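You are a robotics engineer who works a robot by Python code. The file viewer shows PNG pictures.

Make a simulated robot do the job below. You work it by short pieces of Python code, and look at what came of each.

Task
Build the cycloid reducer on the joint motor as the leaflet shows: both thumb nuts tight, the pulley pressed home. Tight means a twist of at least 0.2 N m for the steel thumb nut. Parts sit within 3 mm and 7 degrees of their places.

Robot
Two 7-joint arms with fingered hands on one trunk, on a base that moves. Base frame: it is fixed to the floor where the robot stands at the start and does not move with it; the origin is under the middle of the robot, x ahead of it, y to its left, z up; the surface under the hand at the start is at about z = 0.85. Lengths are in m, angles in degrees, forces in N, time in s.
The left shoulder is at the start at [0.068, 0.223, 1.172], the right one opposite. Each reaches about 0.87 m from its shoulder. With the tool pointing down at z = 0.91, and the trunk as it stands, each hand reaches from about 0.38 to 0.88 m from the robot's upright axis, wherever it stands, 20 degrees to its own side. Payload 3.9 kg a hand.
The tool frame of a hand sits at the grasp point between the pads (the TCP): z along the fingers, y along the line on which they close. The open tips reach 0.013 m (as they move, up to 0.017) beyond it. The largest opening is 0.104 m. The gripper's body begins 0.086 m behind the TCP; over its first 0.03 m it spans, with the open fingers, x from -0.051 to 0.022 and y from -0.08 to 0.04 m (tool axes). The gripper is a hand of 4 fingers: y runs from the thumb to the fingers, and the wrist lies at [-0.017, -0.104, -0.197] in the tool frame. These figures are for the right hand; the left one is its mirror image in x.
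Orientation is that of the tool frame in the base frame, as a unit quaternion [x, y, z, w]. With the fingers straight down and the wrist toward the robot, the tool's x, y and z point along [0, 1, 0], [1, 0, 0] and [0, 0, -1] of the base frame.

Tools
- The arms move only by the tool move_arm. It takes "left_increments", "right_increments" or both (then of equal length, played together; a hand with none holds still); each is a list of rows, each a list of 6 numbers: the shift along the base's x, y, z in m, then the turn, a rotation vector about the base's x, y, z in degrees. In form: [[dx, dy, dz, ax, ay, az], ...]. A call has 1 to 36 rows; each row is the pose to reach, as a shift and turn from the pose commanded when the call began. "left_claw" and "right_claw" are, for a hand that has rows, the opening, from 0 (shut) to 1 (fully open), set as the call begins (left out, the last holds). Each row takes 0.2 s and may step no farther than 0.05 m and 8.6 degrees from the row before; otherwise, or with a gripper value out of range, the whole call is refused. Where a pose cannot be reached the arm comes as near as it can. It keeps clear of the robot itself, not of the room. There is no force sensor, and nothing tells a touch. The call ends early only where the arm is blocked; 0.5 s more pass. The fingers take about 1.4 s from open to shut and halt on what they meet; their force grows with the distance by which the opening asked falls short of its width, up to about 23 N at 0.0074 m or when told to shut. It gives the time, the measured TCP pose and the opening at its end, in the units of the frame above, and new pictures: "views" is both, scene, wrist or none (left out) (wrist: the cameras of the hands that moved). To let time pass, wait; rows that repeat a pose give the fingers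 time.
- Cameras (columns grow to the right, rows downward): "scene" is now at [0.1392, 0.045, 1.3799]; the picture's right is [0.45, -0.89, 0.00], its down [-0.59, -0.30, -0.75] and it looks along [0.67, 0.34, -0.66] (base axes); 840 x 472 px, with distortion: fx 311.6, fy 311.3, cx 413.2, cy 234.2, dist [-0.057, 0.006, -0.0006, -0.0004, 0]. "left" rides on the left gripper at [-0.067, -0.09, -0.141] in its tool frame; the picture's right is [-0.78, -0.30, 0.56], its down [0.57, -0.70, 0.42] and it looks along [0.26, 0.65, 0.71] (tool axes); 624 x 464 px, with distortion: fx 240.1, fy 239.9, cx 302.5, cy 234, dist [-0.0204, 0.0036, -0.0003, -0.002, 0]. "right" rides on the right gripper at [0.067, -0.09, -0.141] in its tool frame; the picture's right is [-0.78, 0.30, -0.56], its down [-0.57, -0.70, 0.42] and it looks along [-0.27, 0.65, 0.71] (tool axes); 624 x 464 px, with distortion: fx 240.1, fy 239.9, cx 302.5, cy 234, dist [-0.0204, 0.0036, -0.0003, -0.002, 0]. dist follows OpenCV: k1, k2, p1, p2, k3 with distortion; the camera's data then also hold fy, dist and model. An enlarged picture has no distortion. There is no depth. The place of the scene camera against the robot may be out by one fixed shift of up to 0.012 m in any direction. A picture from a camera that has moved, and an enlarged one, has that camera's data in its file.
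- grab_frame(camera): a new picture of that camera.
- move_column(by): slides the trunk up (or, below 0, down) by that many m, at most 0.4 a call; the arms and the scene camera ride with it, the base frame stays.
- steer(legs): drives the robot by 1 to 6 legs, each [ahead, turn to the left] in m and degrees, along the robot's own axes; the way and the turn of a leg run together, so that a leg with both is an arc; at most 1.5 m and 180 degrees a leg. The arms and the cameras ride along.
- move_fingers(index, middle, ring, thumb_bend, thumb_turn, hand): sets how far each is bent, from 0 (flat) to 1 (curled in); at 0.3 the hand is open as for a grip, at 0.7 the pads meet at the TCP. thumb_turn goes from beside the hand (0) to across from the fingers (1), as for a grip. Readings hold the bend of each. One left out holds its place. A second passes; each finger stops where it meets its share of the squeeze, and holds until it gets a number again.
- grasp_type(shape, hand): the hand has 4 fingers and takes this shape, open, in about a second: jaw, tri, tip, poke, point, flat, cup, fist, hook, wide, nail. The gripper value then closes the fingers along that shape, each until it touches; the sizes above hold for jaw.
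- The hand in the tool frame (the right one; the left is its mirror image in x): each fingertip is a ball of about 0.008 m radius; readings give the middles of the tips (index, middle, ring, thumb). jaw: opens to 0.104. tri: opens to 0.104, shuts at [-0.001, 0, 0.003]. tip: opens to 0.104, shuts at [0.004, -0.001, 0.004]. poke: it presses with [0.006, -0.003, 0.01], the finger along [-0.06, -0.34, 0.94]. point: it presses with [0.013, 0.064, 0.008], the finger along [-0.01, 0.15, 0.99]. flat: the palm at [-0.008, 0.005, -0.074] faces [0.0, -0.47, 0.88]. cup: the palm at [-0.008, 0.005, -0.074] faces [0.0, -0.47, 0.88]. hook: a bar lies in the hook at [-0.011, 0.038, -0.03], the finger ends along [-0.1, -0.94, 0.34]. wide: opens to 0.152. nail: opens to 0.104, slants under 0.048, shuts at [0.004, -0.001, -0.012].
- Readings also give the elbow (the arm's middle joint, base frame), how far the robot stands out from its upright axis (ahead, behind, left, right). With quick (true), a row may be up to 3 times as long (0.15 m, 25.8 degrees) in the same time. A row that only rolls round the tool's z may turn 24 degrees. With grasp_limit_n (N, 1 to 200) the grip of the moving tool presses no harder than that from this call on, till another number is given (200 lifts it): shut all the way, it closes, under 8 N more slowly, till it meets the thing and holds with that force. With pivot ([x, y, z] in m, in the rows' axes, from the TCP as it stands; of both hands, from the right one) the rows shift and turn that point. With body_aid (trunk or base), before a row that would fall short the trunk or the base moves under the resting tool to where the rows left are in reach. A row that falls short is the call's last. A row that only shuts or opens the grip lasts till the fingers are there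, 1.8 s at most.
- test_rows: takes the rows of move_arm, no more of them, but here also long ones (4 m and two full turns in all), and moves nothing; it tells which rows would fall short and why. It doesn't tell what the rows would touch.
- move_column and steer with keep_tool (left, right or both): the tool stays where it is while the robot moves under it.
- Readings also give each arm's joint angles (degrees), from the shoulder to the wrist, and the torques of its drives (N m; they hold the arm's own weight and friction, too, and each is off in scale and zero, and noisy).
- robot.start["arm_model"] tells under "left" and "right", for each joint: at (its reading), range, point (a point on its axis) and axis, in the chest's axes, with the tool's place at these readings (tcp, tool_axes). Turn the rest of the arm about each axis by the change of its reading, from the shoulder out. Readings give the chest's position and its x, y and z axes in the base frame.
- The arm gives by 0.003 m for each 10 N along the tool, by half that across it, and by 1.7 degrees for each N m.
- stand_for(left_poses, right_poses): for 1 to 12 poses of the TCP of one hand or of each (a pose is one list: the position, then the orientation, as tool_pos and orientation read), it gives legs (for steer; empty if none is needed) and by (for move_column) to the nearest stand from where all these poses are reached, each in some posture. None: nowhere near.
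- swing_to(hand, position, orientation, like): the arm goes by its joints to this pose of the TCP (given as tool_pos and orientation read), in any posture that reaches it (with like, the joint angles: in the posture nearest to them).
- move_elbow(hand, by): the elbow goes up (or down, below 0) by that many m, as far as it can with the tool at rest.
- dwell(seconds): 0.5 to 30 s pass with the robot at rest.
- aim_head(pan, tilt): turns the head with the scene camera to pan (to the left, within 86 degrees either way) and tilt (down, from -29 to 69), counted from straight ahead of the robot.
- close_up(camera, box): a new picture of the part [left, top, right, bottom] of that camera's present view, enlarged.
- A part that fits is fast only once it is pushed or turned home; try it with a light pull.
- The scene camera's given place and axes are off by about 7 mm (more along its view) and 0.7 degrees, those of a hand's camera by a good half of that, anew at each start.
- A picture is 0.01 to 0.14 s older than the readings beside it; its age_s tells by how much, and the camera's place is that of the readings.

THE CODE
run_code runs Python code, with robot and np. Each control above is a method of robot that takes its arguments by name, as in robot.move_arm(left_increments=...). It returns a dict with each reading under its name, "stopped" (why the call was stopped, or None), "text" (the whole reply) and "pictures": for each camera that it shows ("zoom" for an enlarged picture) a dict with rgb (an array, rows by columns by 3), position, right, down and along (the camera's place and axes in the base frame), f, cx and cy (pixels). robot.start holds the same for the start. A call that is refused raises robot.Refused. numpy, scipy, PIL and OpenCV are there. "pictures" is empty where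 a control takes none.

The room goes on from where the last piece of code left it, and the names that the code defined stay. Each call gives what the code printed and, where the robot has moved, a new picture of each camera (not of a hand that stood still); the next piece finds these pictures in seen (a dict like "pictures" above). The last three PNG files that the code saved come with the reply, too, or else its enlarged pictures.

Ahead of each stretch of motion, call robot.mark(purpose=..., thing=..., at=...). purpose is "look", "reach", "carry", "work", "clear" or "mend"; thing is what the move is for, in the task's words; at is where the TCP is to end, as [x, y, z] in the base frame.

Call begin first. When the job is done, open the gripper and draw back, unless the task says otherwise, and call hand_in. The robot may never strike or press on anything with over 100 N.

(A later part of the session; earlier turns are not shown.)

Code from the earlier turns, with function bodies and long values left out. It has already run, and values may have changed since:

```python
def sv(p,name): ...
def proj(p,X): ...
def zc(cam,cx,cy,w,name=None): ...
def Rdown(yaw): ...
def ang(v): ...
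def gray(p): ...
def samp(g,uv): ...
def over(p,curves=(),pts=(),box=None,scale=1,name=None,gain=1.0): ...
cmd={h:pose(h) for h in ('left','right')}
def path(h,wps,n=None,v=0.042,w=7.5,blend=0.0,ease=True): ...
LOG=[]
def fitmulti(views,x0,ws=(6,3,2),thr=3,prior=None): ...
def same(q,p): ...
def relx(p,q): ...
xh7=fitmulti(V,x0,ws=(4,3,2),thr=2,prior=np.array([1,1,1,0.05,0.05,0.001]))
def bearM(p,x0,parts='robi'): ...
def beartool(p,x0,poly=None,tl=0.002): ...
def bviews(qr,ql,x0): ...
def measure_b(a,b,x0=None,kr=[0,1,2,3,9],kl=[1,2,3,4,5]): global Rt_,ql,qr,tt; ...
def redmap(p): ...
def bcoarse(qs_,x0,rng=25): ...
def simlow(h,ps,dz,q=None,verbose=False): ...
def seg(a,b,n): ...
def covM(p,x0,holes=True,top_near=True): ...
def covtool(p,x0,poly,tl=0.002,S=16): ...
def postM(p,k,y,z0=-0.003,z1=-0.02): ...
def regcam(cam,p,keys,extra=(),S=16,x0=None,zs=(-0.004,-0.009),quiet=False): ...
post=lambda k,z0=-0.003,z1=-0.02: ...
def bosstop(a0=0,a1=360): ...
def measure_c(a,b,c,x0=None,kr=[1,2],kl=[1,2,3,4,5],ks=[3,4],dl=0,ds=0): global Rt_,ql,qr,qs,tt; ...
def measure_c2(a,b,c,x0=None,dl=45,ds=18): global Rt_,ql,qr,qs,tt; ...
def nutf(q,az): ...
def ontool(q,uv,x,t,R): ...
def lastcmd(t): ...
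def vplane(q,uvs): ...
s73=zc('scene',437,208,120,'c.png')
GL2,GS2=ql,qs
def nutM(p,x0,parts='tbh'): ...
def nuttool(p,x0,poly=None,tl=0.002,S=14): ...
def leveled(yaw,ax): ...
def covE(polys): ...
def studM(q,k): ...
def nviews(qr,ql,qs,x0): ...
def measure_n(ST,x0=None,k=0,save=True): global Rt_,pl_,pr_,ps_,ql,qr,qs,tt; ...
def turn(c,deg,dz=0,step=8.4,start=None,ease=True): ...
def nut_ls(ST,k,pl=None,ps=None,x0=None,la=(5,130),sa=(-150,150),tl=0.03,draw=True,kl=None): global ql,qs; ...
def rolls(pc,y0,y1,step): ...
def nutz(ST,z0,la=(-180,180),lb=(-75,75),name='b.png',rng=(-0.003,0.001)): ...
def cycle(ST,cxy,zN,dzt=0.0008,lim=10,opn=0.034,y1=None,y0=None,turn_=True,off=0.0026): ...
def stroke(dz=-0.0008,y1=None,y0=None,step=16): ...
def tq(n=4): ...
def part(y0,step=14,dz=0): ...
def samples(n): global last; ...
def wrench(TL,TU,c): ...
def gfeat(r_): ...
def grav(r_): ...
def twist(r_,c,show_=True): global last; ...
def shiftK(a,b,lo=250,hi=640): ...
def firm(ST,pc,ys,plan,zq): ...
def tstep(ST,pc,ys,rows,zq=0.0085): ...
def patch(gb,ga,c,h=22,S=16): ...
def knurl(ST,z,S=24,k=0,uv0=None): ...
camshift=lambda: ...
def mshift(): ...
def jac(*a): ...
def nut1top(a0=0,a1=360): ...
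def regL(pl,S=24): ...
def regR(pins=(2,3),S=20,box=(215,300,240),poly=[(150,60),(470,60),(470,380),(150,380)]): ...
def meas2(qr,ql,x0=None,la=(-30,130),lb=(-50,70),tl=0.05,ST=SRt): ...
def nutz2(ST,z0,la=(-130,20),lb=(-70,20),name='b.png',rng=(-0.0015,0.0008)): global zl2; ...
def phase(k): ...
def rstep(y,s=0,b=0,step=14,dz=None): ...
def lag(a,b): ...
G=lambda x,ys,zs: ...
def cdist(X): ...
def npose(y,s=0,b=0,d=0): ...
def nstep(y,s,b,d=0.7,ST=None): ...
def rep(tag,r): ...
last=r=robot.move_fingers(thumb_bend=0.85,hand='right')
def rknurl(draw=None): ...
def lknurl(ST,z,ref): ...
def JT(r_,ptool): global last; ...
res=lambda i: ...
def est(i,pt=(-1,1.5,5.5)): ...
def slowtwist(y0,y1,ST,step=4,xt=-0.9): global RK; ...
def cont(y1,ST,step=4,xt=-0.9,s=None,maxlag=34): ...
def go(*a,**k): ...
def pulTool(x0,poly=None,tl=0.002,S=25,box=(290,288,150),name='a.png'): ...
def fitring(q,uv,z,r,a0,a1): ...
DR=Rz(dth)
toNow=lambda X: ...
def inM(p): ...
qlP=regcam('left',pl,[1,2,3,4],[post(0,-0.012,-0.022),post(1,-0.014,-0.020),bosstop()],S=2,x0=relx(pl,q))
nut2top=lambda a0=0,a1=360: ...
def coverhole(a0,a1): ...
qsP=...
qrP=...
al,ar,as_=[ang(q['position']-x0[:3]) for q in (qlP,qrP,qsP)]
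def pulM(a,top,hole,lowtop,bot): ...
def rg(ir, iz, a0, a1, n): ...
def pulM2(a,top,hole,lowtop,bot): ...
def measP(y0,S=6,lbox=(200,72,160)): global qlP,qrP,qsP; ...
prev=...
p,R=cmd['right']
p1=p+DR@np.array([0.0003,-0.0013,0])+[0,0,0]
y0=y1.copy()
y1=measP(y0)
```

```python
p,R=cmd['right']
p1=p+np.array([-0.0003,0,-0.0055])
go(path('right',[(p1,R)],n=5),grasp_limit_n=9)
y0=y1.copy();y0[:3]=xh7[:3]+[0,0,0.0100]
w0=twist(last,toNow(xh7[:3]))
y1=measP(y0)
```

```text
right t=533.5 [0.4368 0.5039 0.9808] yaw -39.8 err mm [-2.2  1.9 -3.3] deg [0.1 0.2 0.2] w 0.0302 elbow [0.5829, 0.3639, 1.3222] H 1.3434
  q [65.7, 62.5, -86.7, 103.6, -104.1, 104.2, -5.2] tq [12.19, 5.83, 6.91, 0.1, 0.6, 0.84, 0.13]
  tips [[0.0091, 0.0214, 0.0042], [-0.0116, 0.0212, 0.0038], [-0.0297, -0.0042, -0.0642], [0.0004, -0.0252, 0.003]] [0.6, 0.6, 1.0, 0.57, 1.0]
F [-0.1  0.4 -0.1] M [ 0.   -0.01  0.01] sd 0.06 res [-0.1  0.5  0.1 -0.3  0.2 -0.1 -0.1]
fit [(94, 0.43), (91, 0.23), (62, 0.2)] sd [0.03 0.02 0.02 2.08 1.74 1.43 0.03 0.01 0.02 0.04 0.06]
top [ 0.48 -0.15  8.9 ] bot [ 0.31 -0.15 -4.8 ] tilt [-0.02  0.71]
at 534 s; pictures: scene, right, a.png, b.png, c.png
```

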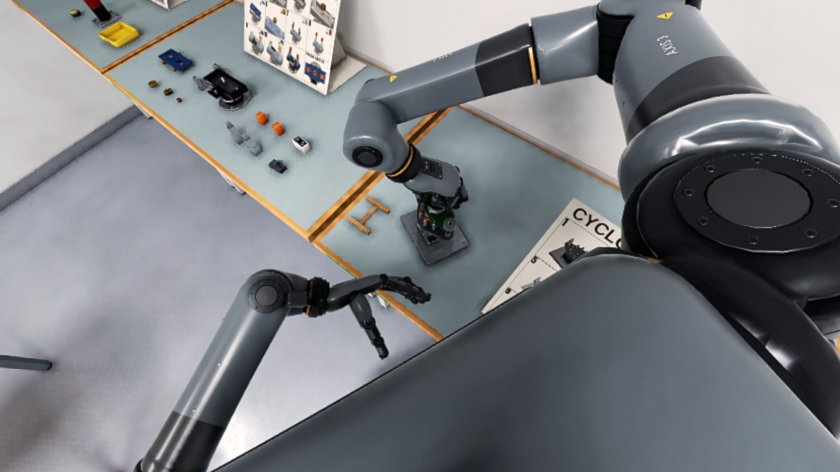

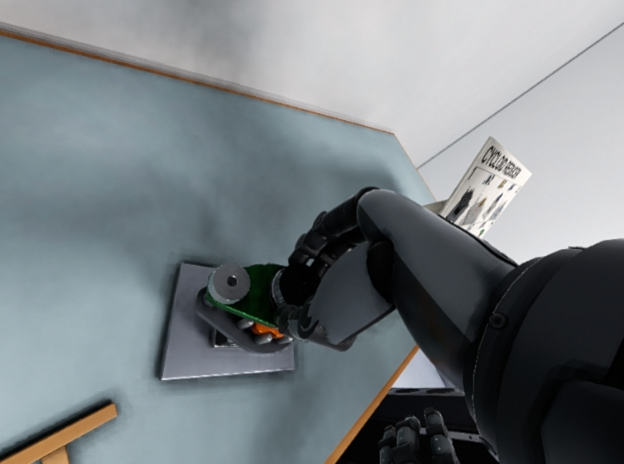

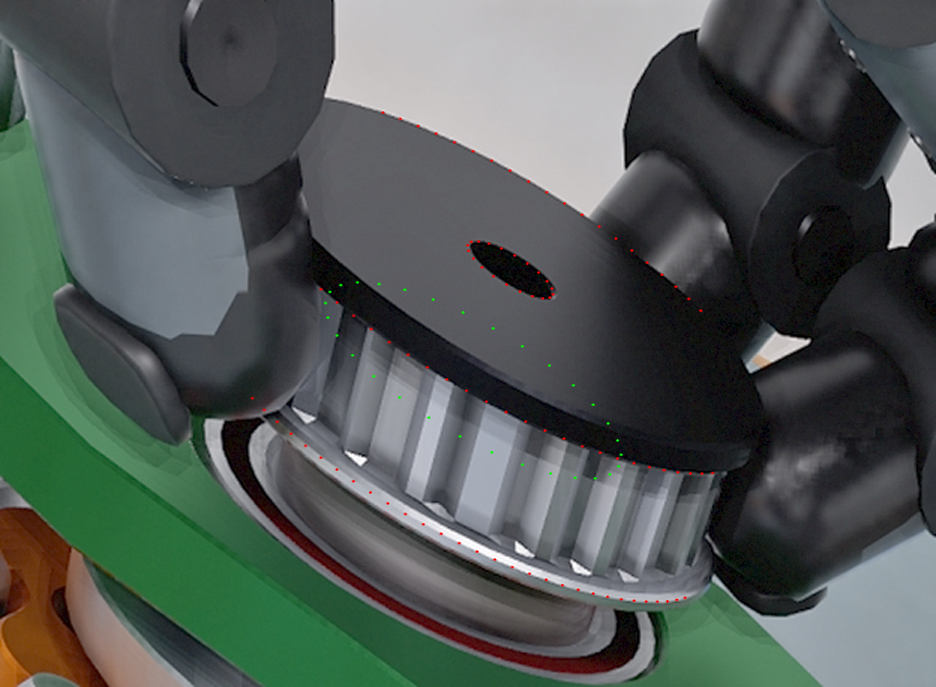

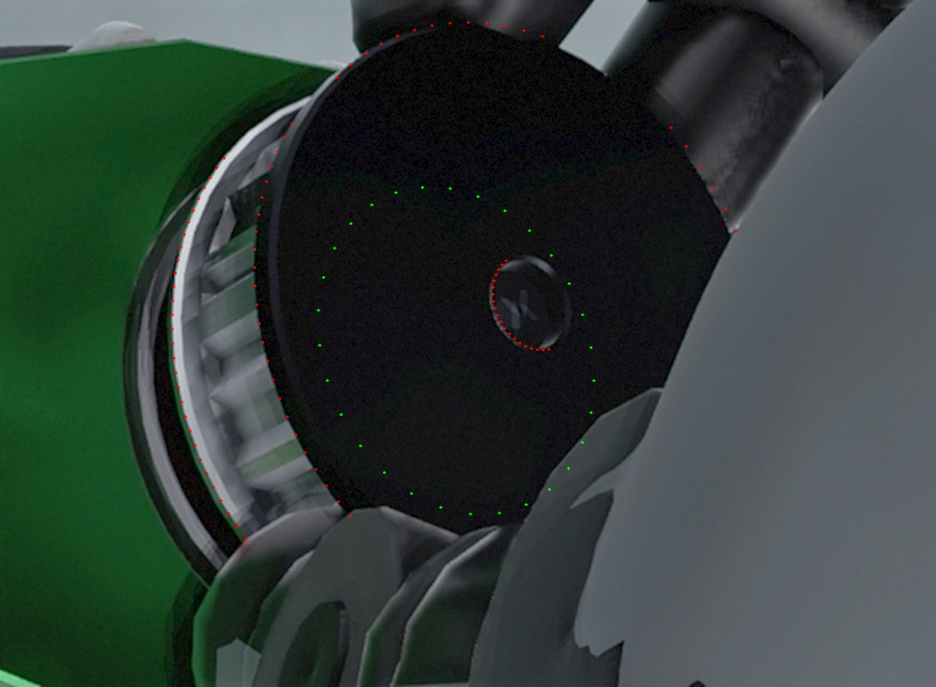

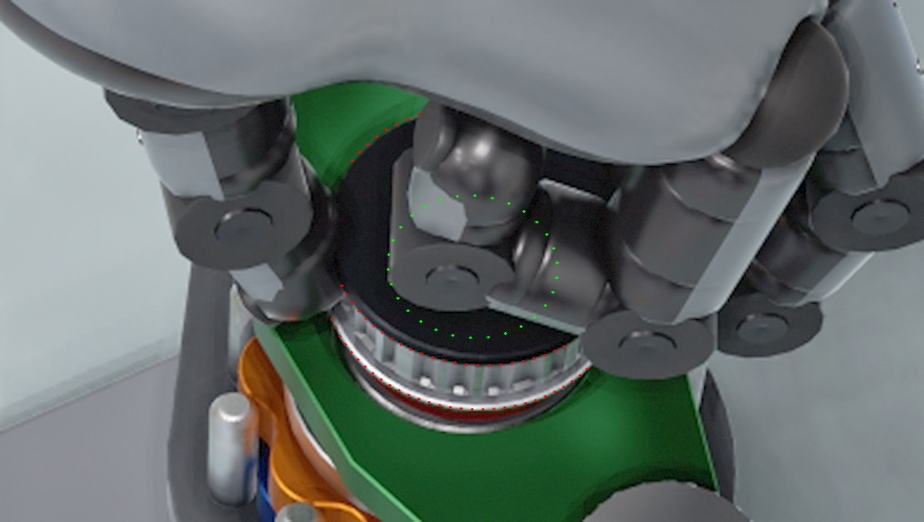

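```python
p,R=cmd['right']
p1=p+np.array([-0.0002,0,-0.004])
go(path('right',[(p1,R)],n=4),grasp_limit_n=9)
y0=y1.copy();y0[:3]=xh7[:3]+[0,0,0.0055]
w0=twist(last,toNow(xh7[:3]))
y1=measP(y0)
```

```text
right t=534.6 [0.4363 0.5025 0.9787] yaw -40.1 err mm [-2.5  0.5 -1.4] deg [ 0.3  0.1 -0.1] w 0.0302 elbow [0.582, 0.366, 1.32] H 1.3435
  q [65.5, 62.1, -86.8, 103.3, -104.3, 104.0, -5.0] tq [12.68, 5.52, 6.5, 0.19, 0.57, 0.75, 0.07]
  tips [[0.0091, 0.0214, 0.0042], [-0.0116, 0.0212, 0.0038], [-0.0297, -0.0042, -0.0642], [0.0004, -0.0252, 0.003]] [0.6, 0.6, 1.0, 0.57, 1.0]
F [-0.2  0.6 -0.5] M [ 0.   -0.01  0.08] sd 0.06 res [-1.1  0.7  1.1 -0.3  0.1 -0.  -0.2]
fit [(94, 0.41), (92, 0.26), (62, 0.16)] sd [0.03 0.02 0.02 2.07 1.66 1.43 0.01 0.02 0.01 0.02 0.01]
top [-0.29 -0.25  6.2 ] bot [-0.39 -0.24 -7.5 ] tilt [0.05 0.45]
at 535 s; pictures: scene, a.png, b.png, c.png
```

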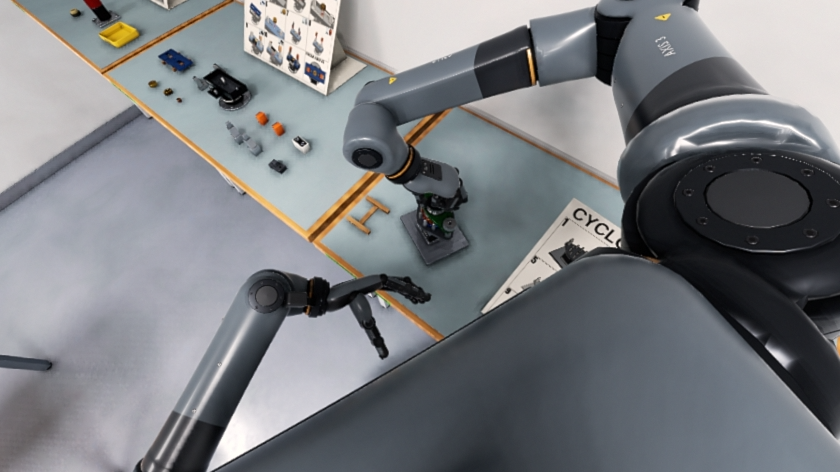

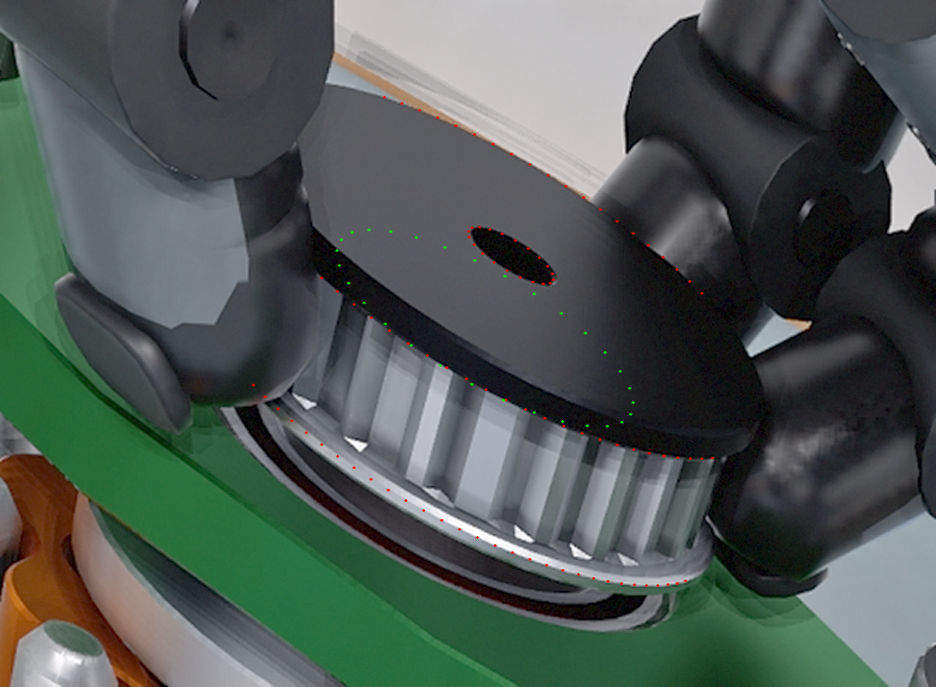

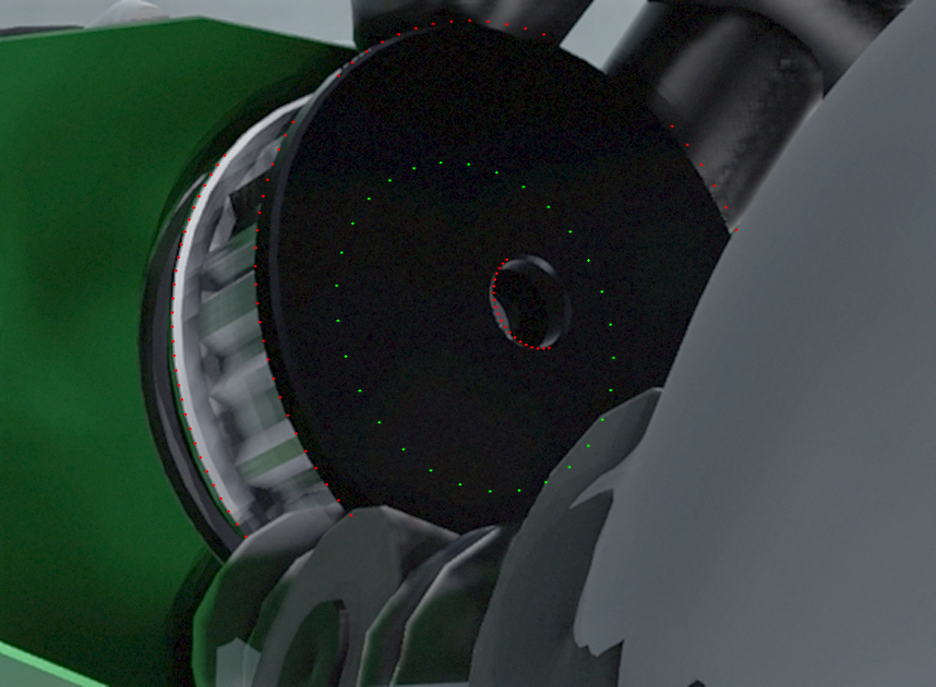

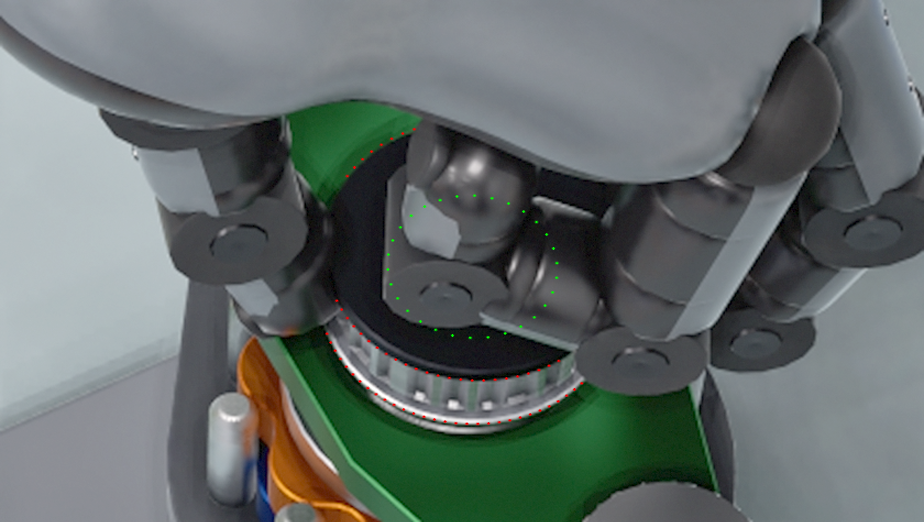

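```python
p,R=cmd['right'];relP=(p.copy(),R.copy())
R2=Rdown(-40) if callable(Rdown) else None
print(R2)
p2=p+np.array([0,0,0.022])
robot.mark(purpose='clear',thing='pulley',at=[float(v) for v in p2])
ps=[(p,R),(p+[0,0,0.0005],R)]+path('right',[(p2,R2)],n=4)
go(ps,claw=0.41,grasp_limit_n=9)
w0=twist(last,toNow(xh7[:3]))
pl=zc('left',200,72,160);qlP=regcam('left',pl,[1,2,3,4],[post(0,-0.012,-0.022),post(1,-0.014,-0.020)],S=6,x0=relx(pl,qlP))
def measL(y0,S=6,name='a.png',top=[(110,250)],low=(-70,70),bot=(-70,70),ws=(14,10,7,5,3,2)):
    global qlP
    pl=zc('left',200,72,160);qlP=regcam('left',pl,[1,2,3,4],[post(0,-0.012,-0.022),post(1,-0.014,-0.020)],S=S,x0=relx(pl,qlP),quiet=True)
    u=proj(dict(qlP,f=240.1,cx=302.5,cy=234),xh7[:3]-[0,0,0.003]);zl=same(qlP,zc('left',u[0],u[1],70))
    M=pulM2(al,top,None,low,bot)
    g=gray(zl)**0.6;best=[]
    for dz in np.arange(0,0.009,0.0001):
        yy=y0.copy();yy[:5]=np.r_[xh7[:2],xh7[2]+dz,0,0];X,T=M(yy);uv=proj(zl,X);t=proj(zl,X+T*1e-4)-uv;t/=np.linalg.norm(t,axis=1)[:,None];nr=np.stack([-t[:,1],t[:,0]],1)
        best.append((np.sqrt(np.abs(samp(g,uv+1.5*nr)-samp(g,uv-1.5*nr))).mean(),dz))
    dz=max(best)[1];yy[2]=xh7[2]+dz
    y=fitmulti([(zl,M)],yy,ws=(4,3,2),thr=1.5,prior=np.array([2e-5,2e-4,1,0.05,0.05,0.001]+[1e-6]*5))
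    print('scan %.1f'%(dz*1000),'top',((y[:3]-xh7[:3])*1000).round(2),'tilt',np.degrees(y[3:5]).round(2))
    over(zl,[M(y)[0]],scale=1.6,name=name,gain=1.8);return y
y2=measL(y1)
```

```text
[[ 0.6428  0.766   0.    ]
 [ 0.766  -0.6428  0.    ]
 [ 0.      0.     -1.    ]]
right t=536.9 [0.4385 0.5037 0.9987] yaw -39.9 err mm [-0.3  1.7 -3.4] deg [ 0.  -0.1  0.1] w 0.043 elbow [0.5869, 0.3546, 1.3325] H 1.3435
  q [66.7, 65.0, -85.4, 106.1, -102.7, 104.6, -5.4] tq [12.58, 6.22, 7.26, -0.2, 0.77, 0.87, 0.08]
  tips [[0.0091, 0.0285, 0.0031], [-0.011, 0.0292, 0.0039], [-0.0303, -0.0075, -0.0536], [0.0001, -0.0297, 0.0027]] [0.54, 0.54, 0.95, 0.53, 1.0]
F [-0.4  0.2  1.1] M [-0.    0.01  0.04] sd 0.06 res [-0.6 -0.4  0.5  0.6 -0.3  0.1  0.2]
left shift [0. 0.] dx [ 11.3   0.2   8.7  22.  -26.6 -26.7] n 176 med 0.22
fit [(89, 0.26)] sd [0.03 0.06 0.02 2.26 1.36 1.43 0.   0.   0.   0.   0.  ]
scan 2.8 top [ 0.   -0.23  2.81] tilt [-0.08  0.3 ]
at 537 s; pictures: scene, right, a.png
```

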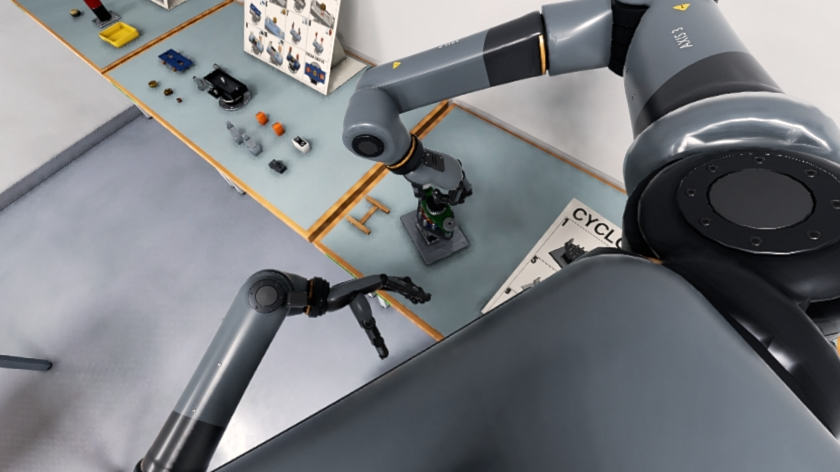

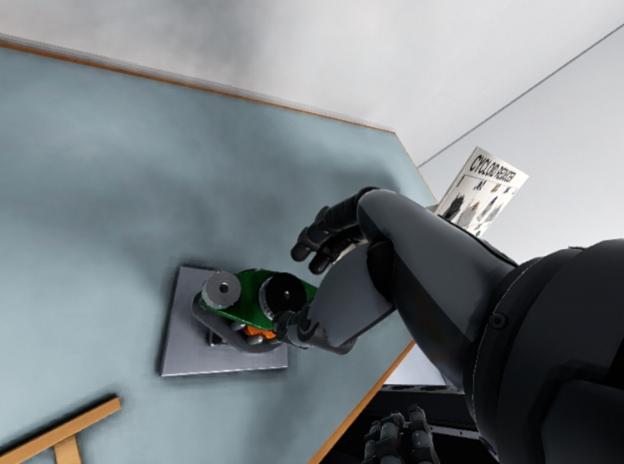

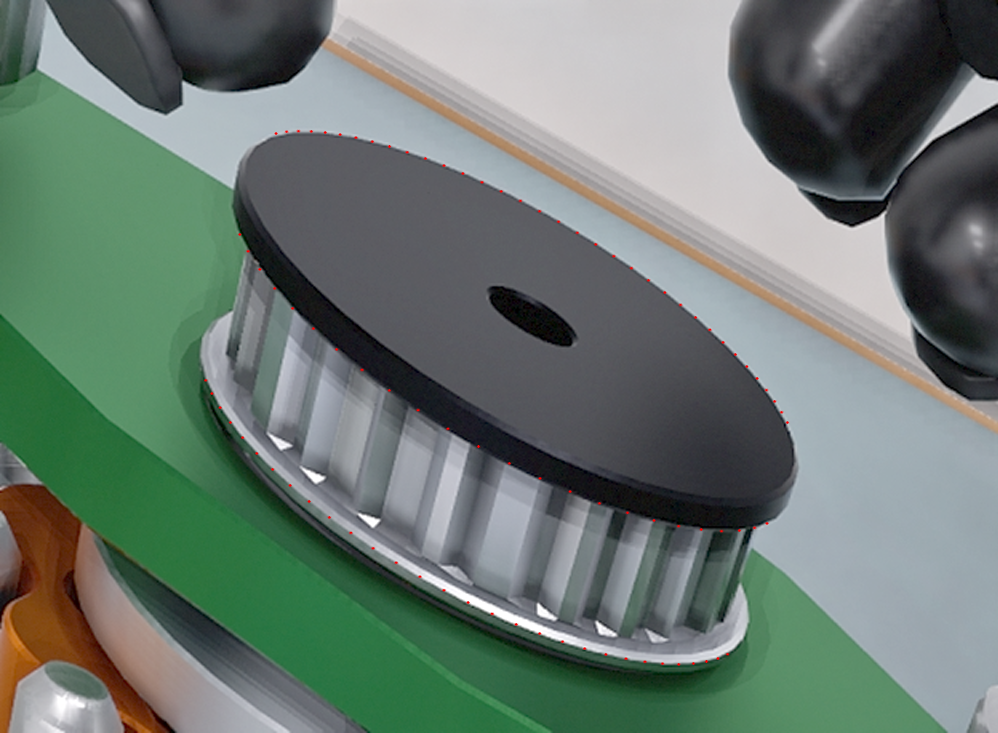

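```python
p,R=cmd['right'];print(p)
pp=np.array([p[0]-0.0005,p[1],0.9855])
robot.mark(purpose='work',thing='pulley',at=[float(v) for v in pp])
ps=[(p,R),(p+[0,0,-0.0005],R),(p+[0,0,-0.0015],R)]+[(np.r_[pp[:2],z],R) for z in (0.9985,0.996,0.9935,0.991,0.9885,0.9868,0.9855)]
go(ps,claw=0.0,grasp_limit_n=200)
w0=twist(last,toNow(xh7[:3]))
y3=measL(y2,top=[(100,125)],low=(-70,70))
sv(zc('left',200,72,160),'b.png')
```

```text
[0.4388 0.502  1.0021]
right t=540.7 [0.4378 0.504  0.9914] yaw -40.1 err mm [-0.5  2.   5.9] deg [ 0.1 -0.8 -0.1] w 0.0 elbow [0.5865, 0.3624, 1.3284] H 1.3428
  q [66.1, 63.8, -85.8, 104.9, -103.7, 104.2, -5.0] tq [7.5, 2.11, 3.36, 0.21, 0.64, -1.87, -0.31]
  tips [[0.0066, 0.0038, 0.0041], [-0.011, 0.0008, 0.0024], [-0.0302, -0.0051, -0.0643], [-0.0009, -0.0034, 0.0009]] [0.71, 0.72, 1.0, 0.73, 1.0]
F [ -4.3   1.3 -18.3] M [-0.   -0.    0.17] sd 0.06 res [-1.7  0.4  1.7  0.4 -0.2  0.1 -0. ]
fit [(60, 0.19)] sd [0.03 0.06 0.05 4.05 3.44 1.43 0.   0.   0.   0.   0.  ]
scan 3.2 top [0.   0.33 3.11] tilt [-0.26  0.46]
at 541 s; pictures: scene, right, a.png, b.png
```

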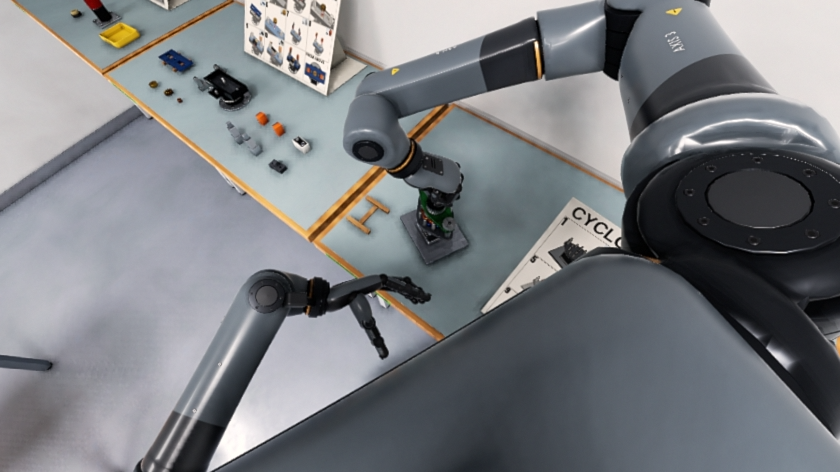

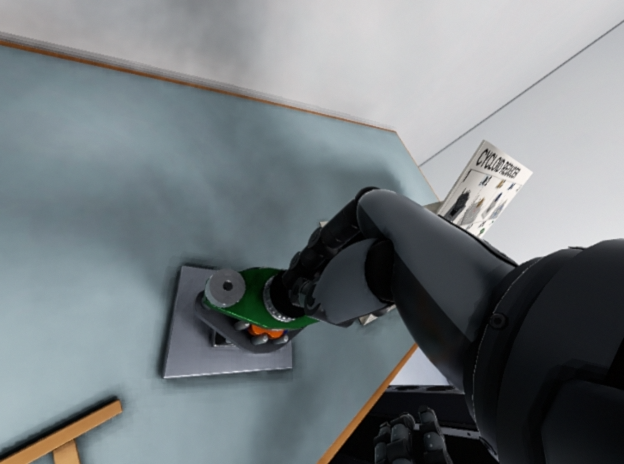

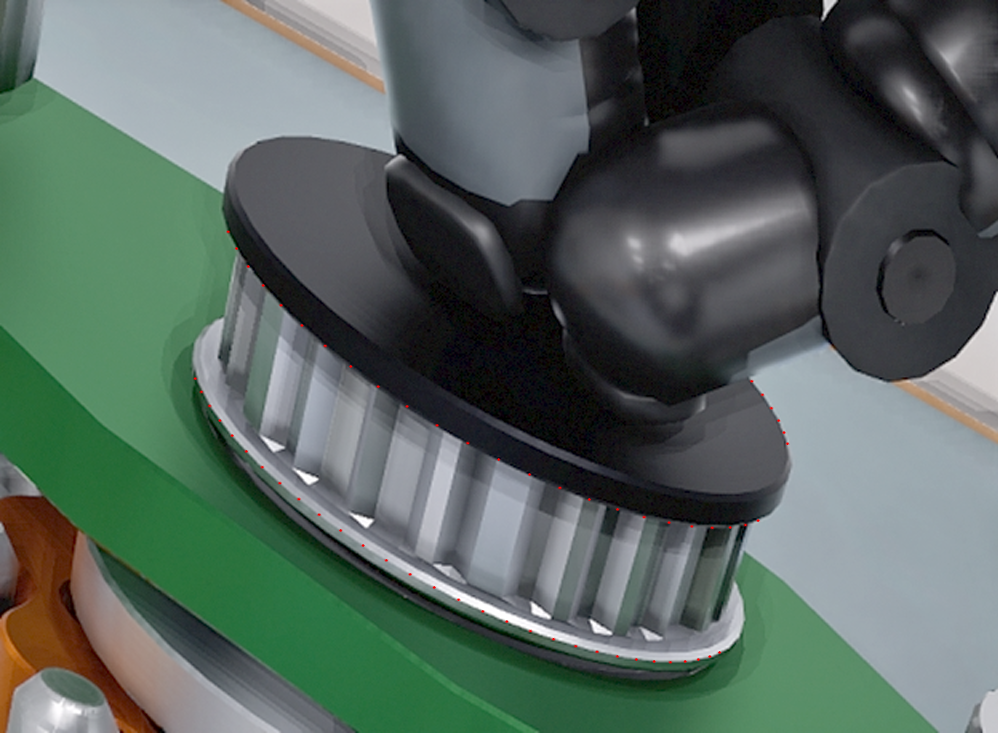

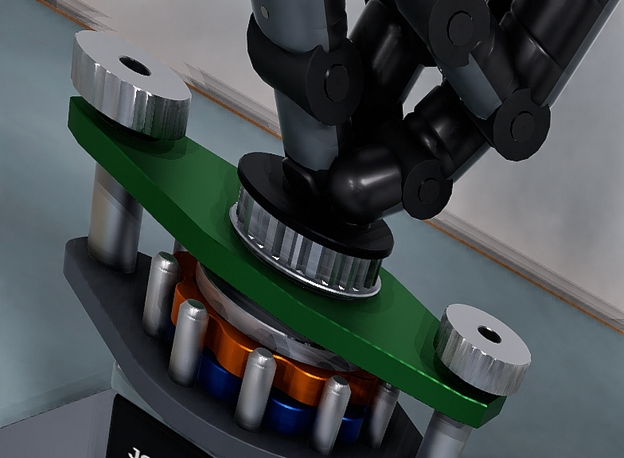

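```python
def meas3(y0,rtop=[(-125,-70)],stop=[(-150,-100)],ltop=[(100,125)],rlow=(-60,20),rbot=(-65,15),slow=(-60,40),sbot=(-65,55),ws=(6,4,3,2)):
    global qlP,qrP,qsP
    pl=zc('left',200,72,160);qlP=regcam('left',pl,[1,2,3,4],[post(0,-0.012,-0.022),post(1,-0.014,-0.020)],S=6,x0=relx(pl,qlP),quiet=True)
    pr=inM(zc('right',270,300,260));qrP=regcam('right',pr,[2,3],[nut1top()],S=14,zs=(-0.003,-0.007),quiet=True)
    ps=inM(zc('scene',433,202,120));qsP=regcam('scene',ps,[2,3,4],[nut2top()],S=8,x0=relx(s73,GS2),quiet=True)
    c=xh7[:3]-[0,0,0.003]
    u=proj(dict(qlP,f=240.1,cx=302.5,cy=234),c);zl=same(qlP,zc('left',u[0],u[1],70))
    u=proj(dict(qrP,f=240.1,cx=302.5,cy=234),c);zr=same(qrP,zc('right',u[0],u[1],80));zs=same(qsP,zc('scene',436,207,50))
    a_r=ang(qrP['position']-c)
    V=[(zl,pulM2(al,ltop,None,(-70,70),(-70,70))),(zr,pulM2(a_r,rtop,None,rlow,rbot)),(zs,pulM2(as_,stop,None,slow,sbot))]
    y=fitmulti(V,y0,ws=ws,thr=1.5,prior=np.array([1,1,1,0.05,0.05,0.001]+[1e-6]*5))
    print('top',((y[:3]-xh7[:3])*1000).round(2),'tilt',np.degrees(y[3:5]).round(2))
    for (q,M),nm in zip(V,('a.png','b.png','c.png')):over(q,[M(y)[0],(coverhole(-90,90)(q)[0],1)],scale=1.5 if nm!='c.png' else 1.1,name=nm,gain=1.8)
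    return y,V
y4,V4=meas3(y3)
```

```text
fit [(60, 0.35), (67, 0.26), (64, 0.37)] sd [0.03 0.02 0.03 2.25 2.48 1.43 0.   0.   0.   0.   0.  ]
top [0.02 0.34 3.  ] tilt [-0.74  0.76]
at 541 s; pictures: a.png, b.png, c.png
```

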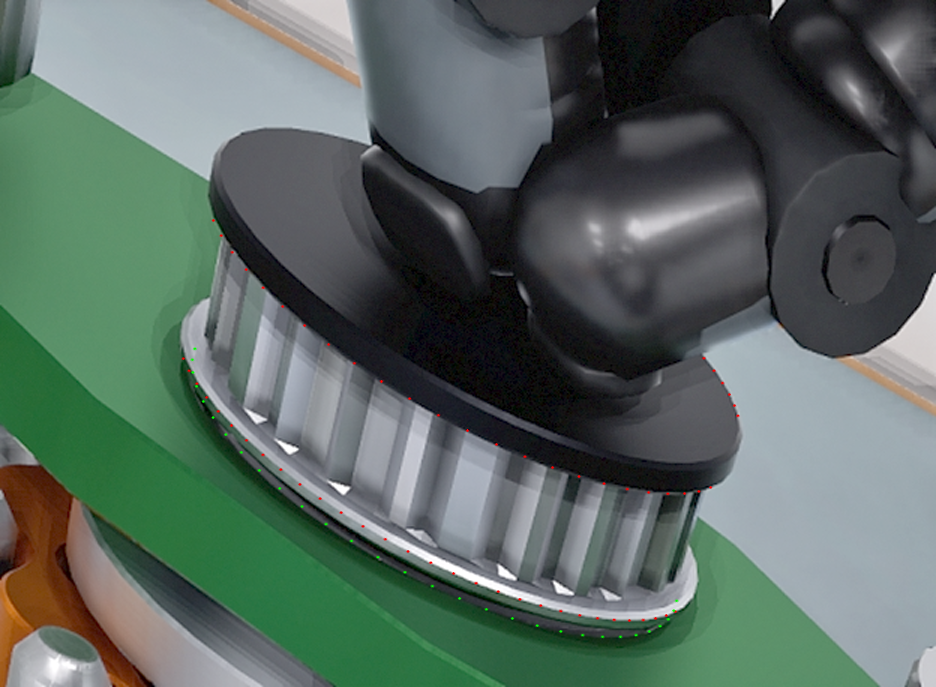

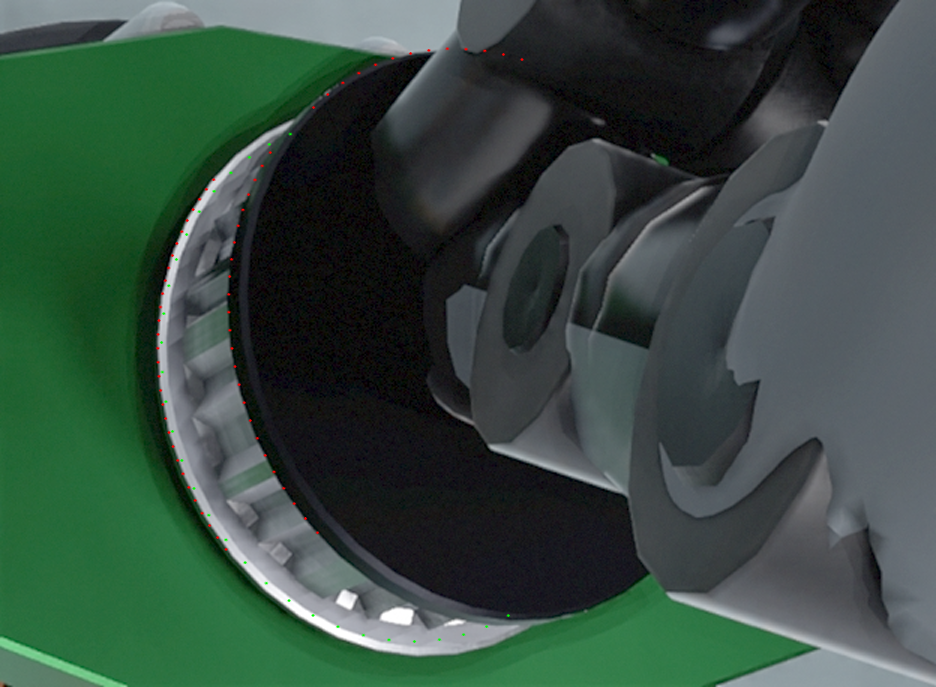

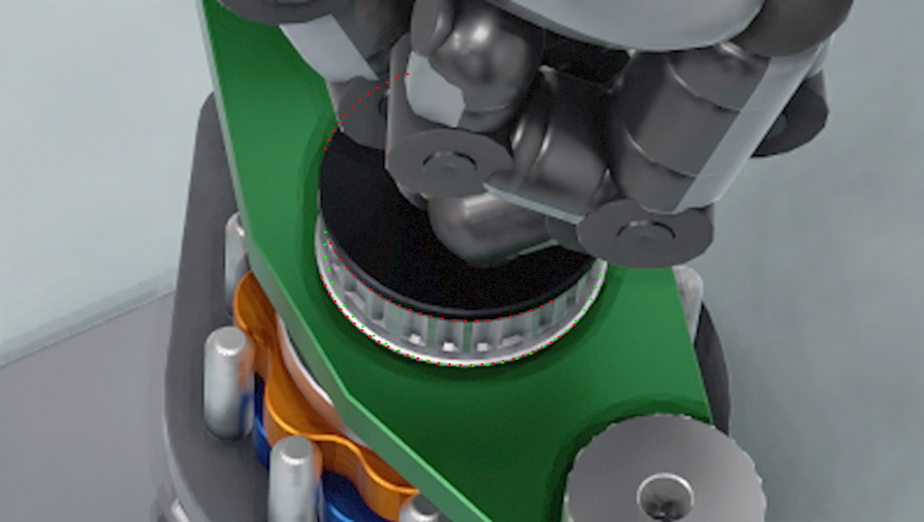

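```python
p,R=cmd['right']
p1=p+np.array([0.0016,-0.0005,-0.008])
go(path('right',[(p1,R)],n=5))
w0=twist(last,toNow(xh7[:3]))
y5=measL(y3,top=[(100,125)],low=(-70,70))
sv(zc('left',200,72,160),'b.png')
```

```text
right t=542.0 [0.4383 0.5035 0.9911] yaw -40.2 err mm [-1.6  2.  13.6] deg [ 0.5 -1.1 -0.2] w 0.0 elbow [0.5867, 0.358, 1.3281] H 1.3438
  q [65.9, 63.9, -85.9, 104.9, -104.1, 104.1, -4.8] tq [-0.07, -0.45, -1.22, 0.39, 0.5, -3.93, -0.65]
  tips [[0.007, 0.0026, 0.0044], [-0.011, 0.0008, 0.0024], [-0.0305, -0.0043, -0.0639], [-0.0009, -0.0036, 0.0013]] [0.71, 0.72, 1.0, 0.73, 1.0]
F [ -5.7  -0.3 -38.8] M [ 0.   -0.    0.24] sd 0.06 res [-0.8  0.2  0.9 -0.  -0.   0.1 -0.1]
fit [(60, 0.23)] sd [0.03 0.06 0.05 4.24 4.02 1.43 0.   0.   0.   0.   0.  ]
scan 3.3 top [0.   0.28 3.1 ] tilt [-0.25  0.71]
at 542 s; pictures: scene, a.png, b.png
```

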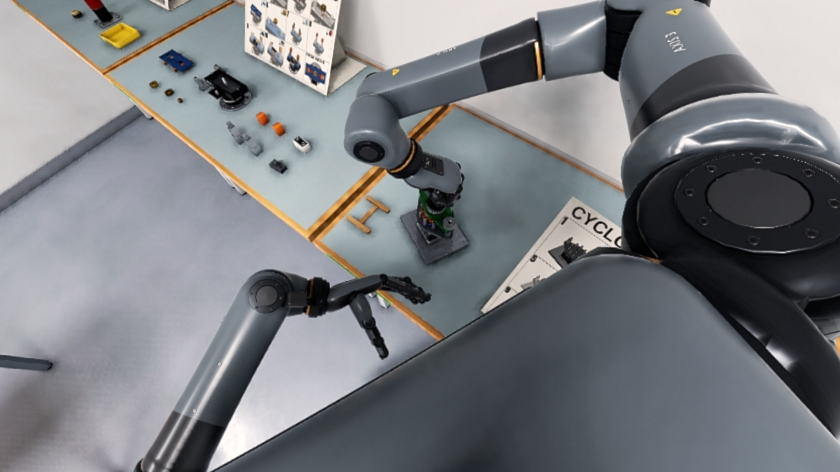

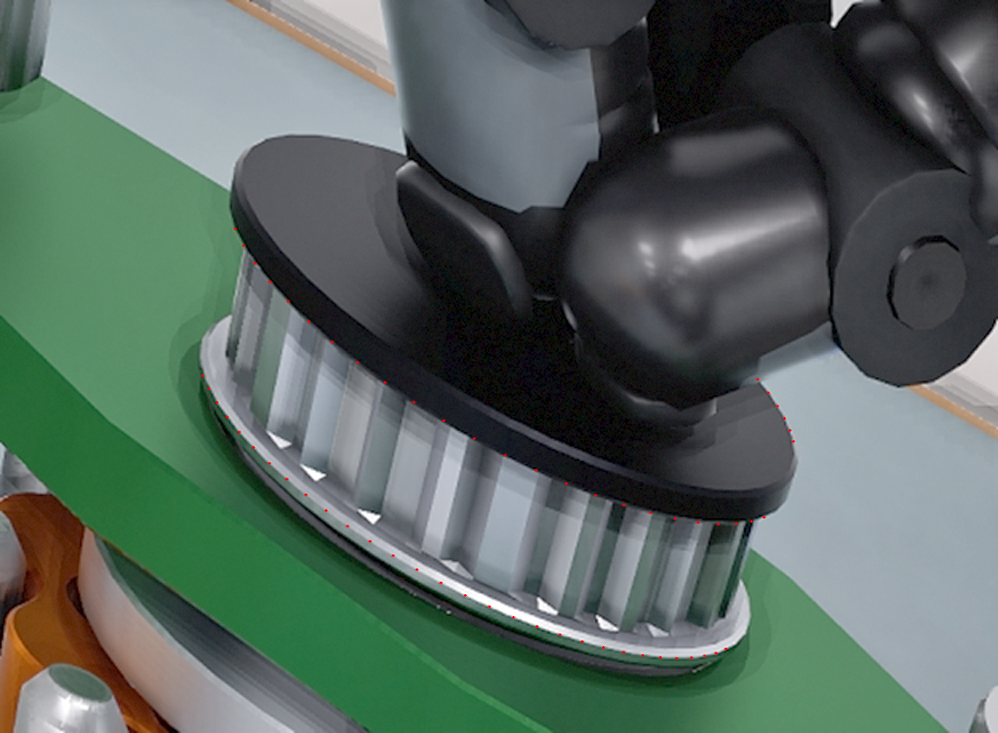

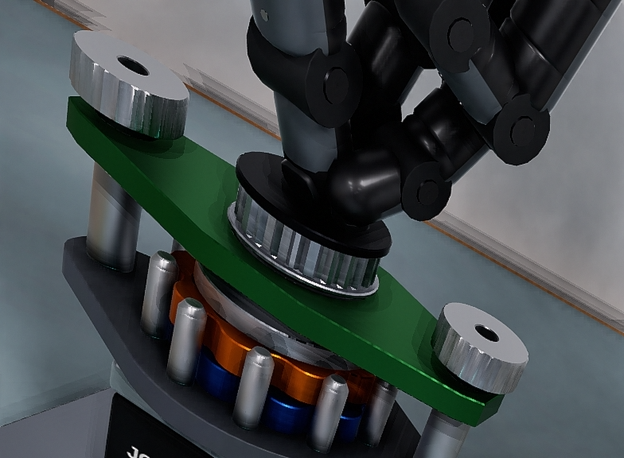

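```python
p,R=cmd['right']
pg=np.array([relP[0][0]+0.0003,relP[0][1]+0.0002,relP[0][2]+0.0005]);print(pg)
robot.mark(purpose='reach',thing='pulley',at=[float(v) for v in pg])
go([(np.r_[p[:2]+(pg[:2]-p[:2])*s,z],R) for s,z in ((0.1,0.981),(0.4,0.987),(0.8,0.994),(1,0.999))],quiet=True)
w0=twist(last,toNow(xh7[:3]))
y6=measL(y3,top=[(100,125)],low=(-70,70),name='b.png')
```

```text
[0.4391 0.5022 0.9806]
F [0.  0.1 0.4] M [0.   0.   0.01] sd 0.06 res [-0.5 -0.9  0.5 -0.6 -0.1  0.3  0. ]
fit [(60, 0.19)] sd [0.03 0.06 0.05 4.1  3.53 1.43 0.   0.   0.   0.   0.  ]
scan 3.2 top [ 0.   -0.06  3.22] tilt [0.45 0.06]
at 543 s; pictures: scene, right, b.png
```

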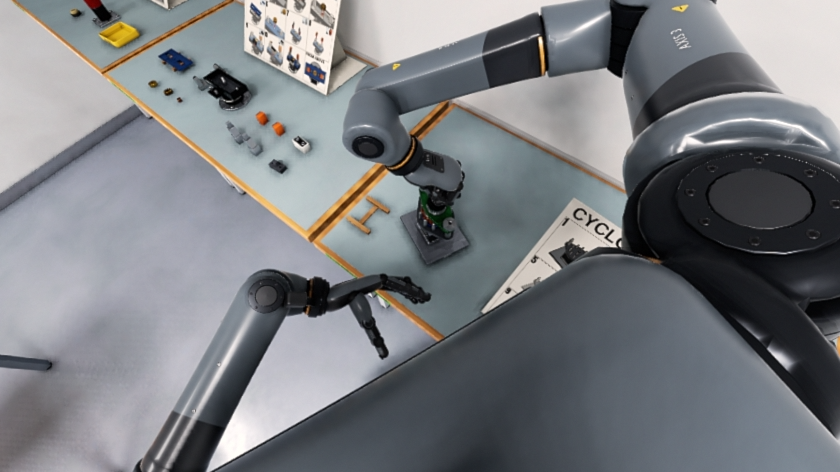

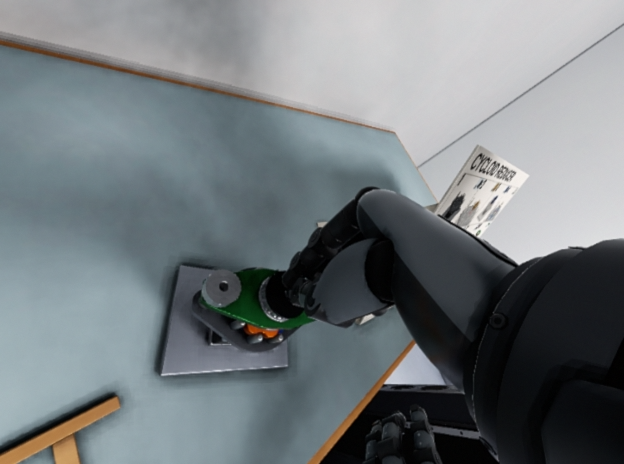

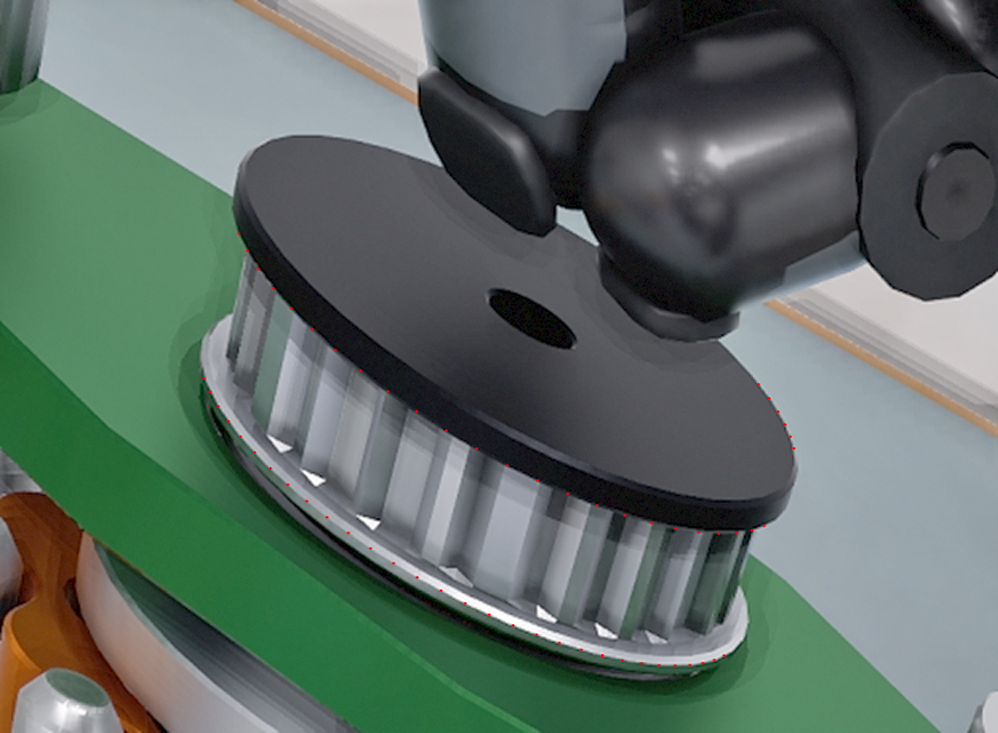

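```python
p,R=cmd['right']
go([(p+[0,0,0.0005],R),(p+[0,0,0.0005],R),(p,R),(p-[0,0,0.001],R)]+[(np.r_[pg[:2],z],R) for z in (0.994,0.988,0.983,pg[2])],claw=0.42,quiet=True)
go([(pg,R)],claw=0.0,grasp_limit_n=4)
w0=twist(last,toNow(xh7[:3]))
y7=measL(y3,top=[(150,210)],low=(-35,60),bot=(-40,60),name='a.png')
```

```text
right t=547.1 [0.4372 0.5024 0.9799] yaw -40.1 err mm [-1.9  0.2 -0.7] deg [-0.2 -0.2 -0.1] w 0.0319 elbow [0.5813, 0.3597, 1.3229] H 1.3425
  q [65.0, 63.3, -86.2, 104.2, -104.4, 103.0, -5.3] tq [12.04, 5.78, 7.02, 0.7, 0.69, 1.03, 0.11]
  tips [[0.0089, 0.0226, 0.0038], [-0.011, 0.0232, 0.0045], [-0.0298, -0.0054, -0.0572], [-0.0001, -0.0264, 0.0031]] [0.59, 0.58, 0.97, 0.57, 1.0]
F [-0.1 -0.3  1. ] M [ 0.01 -0.02  0.05] sd 0.06 res [ 0.   0.9  0.1 -1.1  0.5 -0.2 -0.3]
fit [(69, 0.26)] sd [0.03 0.1  0.03 3.92 1.68 1.43 0.   0.   0.   0.   0.  ]
scan 3.0 top [-0.   -0.45  3.34] tilt [ 0.34 -0.44]
at 547 s; pictures: scene, right, a.png
```

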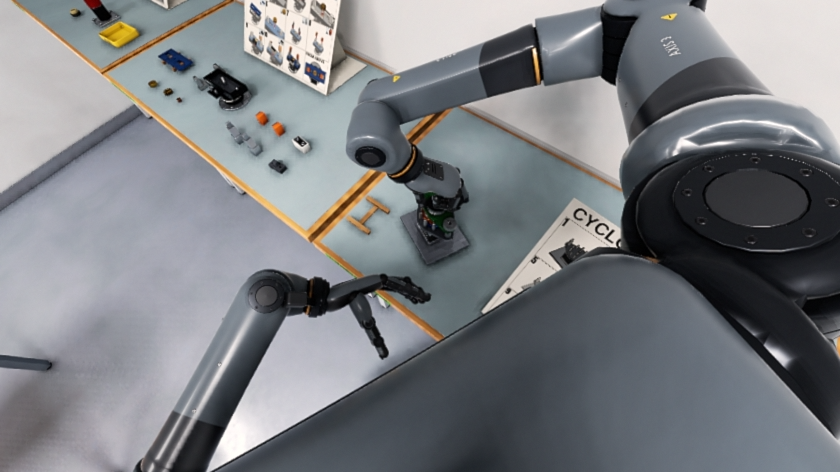

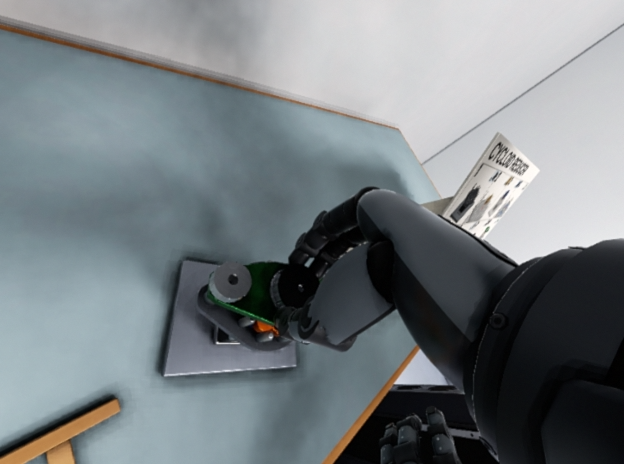

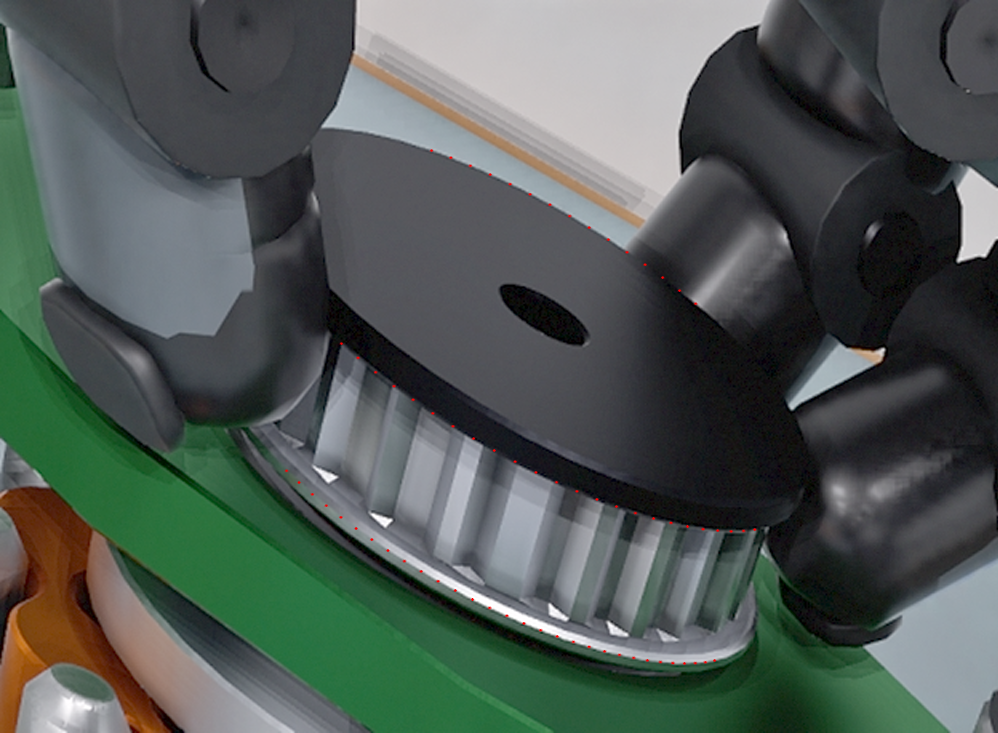

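```python
p,R=cmd['right']
robot.mark(purpose='work',thing='pulley',at=[float(v) for v in p+[0,0,0.004]])
go(path('right',[(p+[0,0,0.0042],R)],n=4))
w0=twist(last,toNow(xh7[:3]))
y8=measL(y3,top=[(150,210)],low=(-35,60),bot=(-40,60),name='a.png')
sv(zc('left',200,72,160),'b.png')
```

```text
right t=548.2 [0.4375 0.5042 0.982 ] yaw -40.1 err mm [-1.6  2.  -2.8] deg [-0.2 -0.2 -0.1] w 0.0322 elbow [0.5863, 0.3577, 1.3236] H 1.3425
  q [65.2, 63.6, -86.1, 104.6, -104.2, 103.2, -5.4] tq [13.33, 6.0, 7.29, -0.14, 0.76, 1.2, 0.08]
  tips [[0.0088, 0.0229, 0.0039], [-0.011, 0.0232, 0.0045], [-0.0299, -0.0058, -0.0598], [-0.0001, -0.0264, 0.0031]] [0.58, 0.58, 0.99, 0.57, 1.0]
F [0.  0.  3.1] M [-0.01 -0.    0.08] sd 0.06 res [-1.   0.8  0.9  1.  -0.2 -0.1  0.1]
fit [(69, 0.28)] sd [0.03 0.11 0.03 3.97 1.79 1.43 0.   0.   0.   0.   0.  ]
scan 6.6 top [ 0.   -0.47  6.84] tilt [0.62 1.14]
at 548 s; pictures: scene, right, a.png, b.png
```

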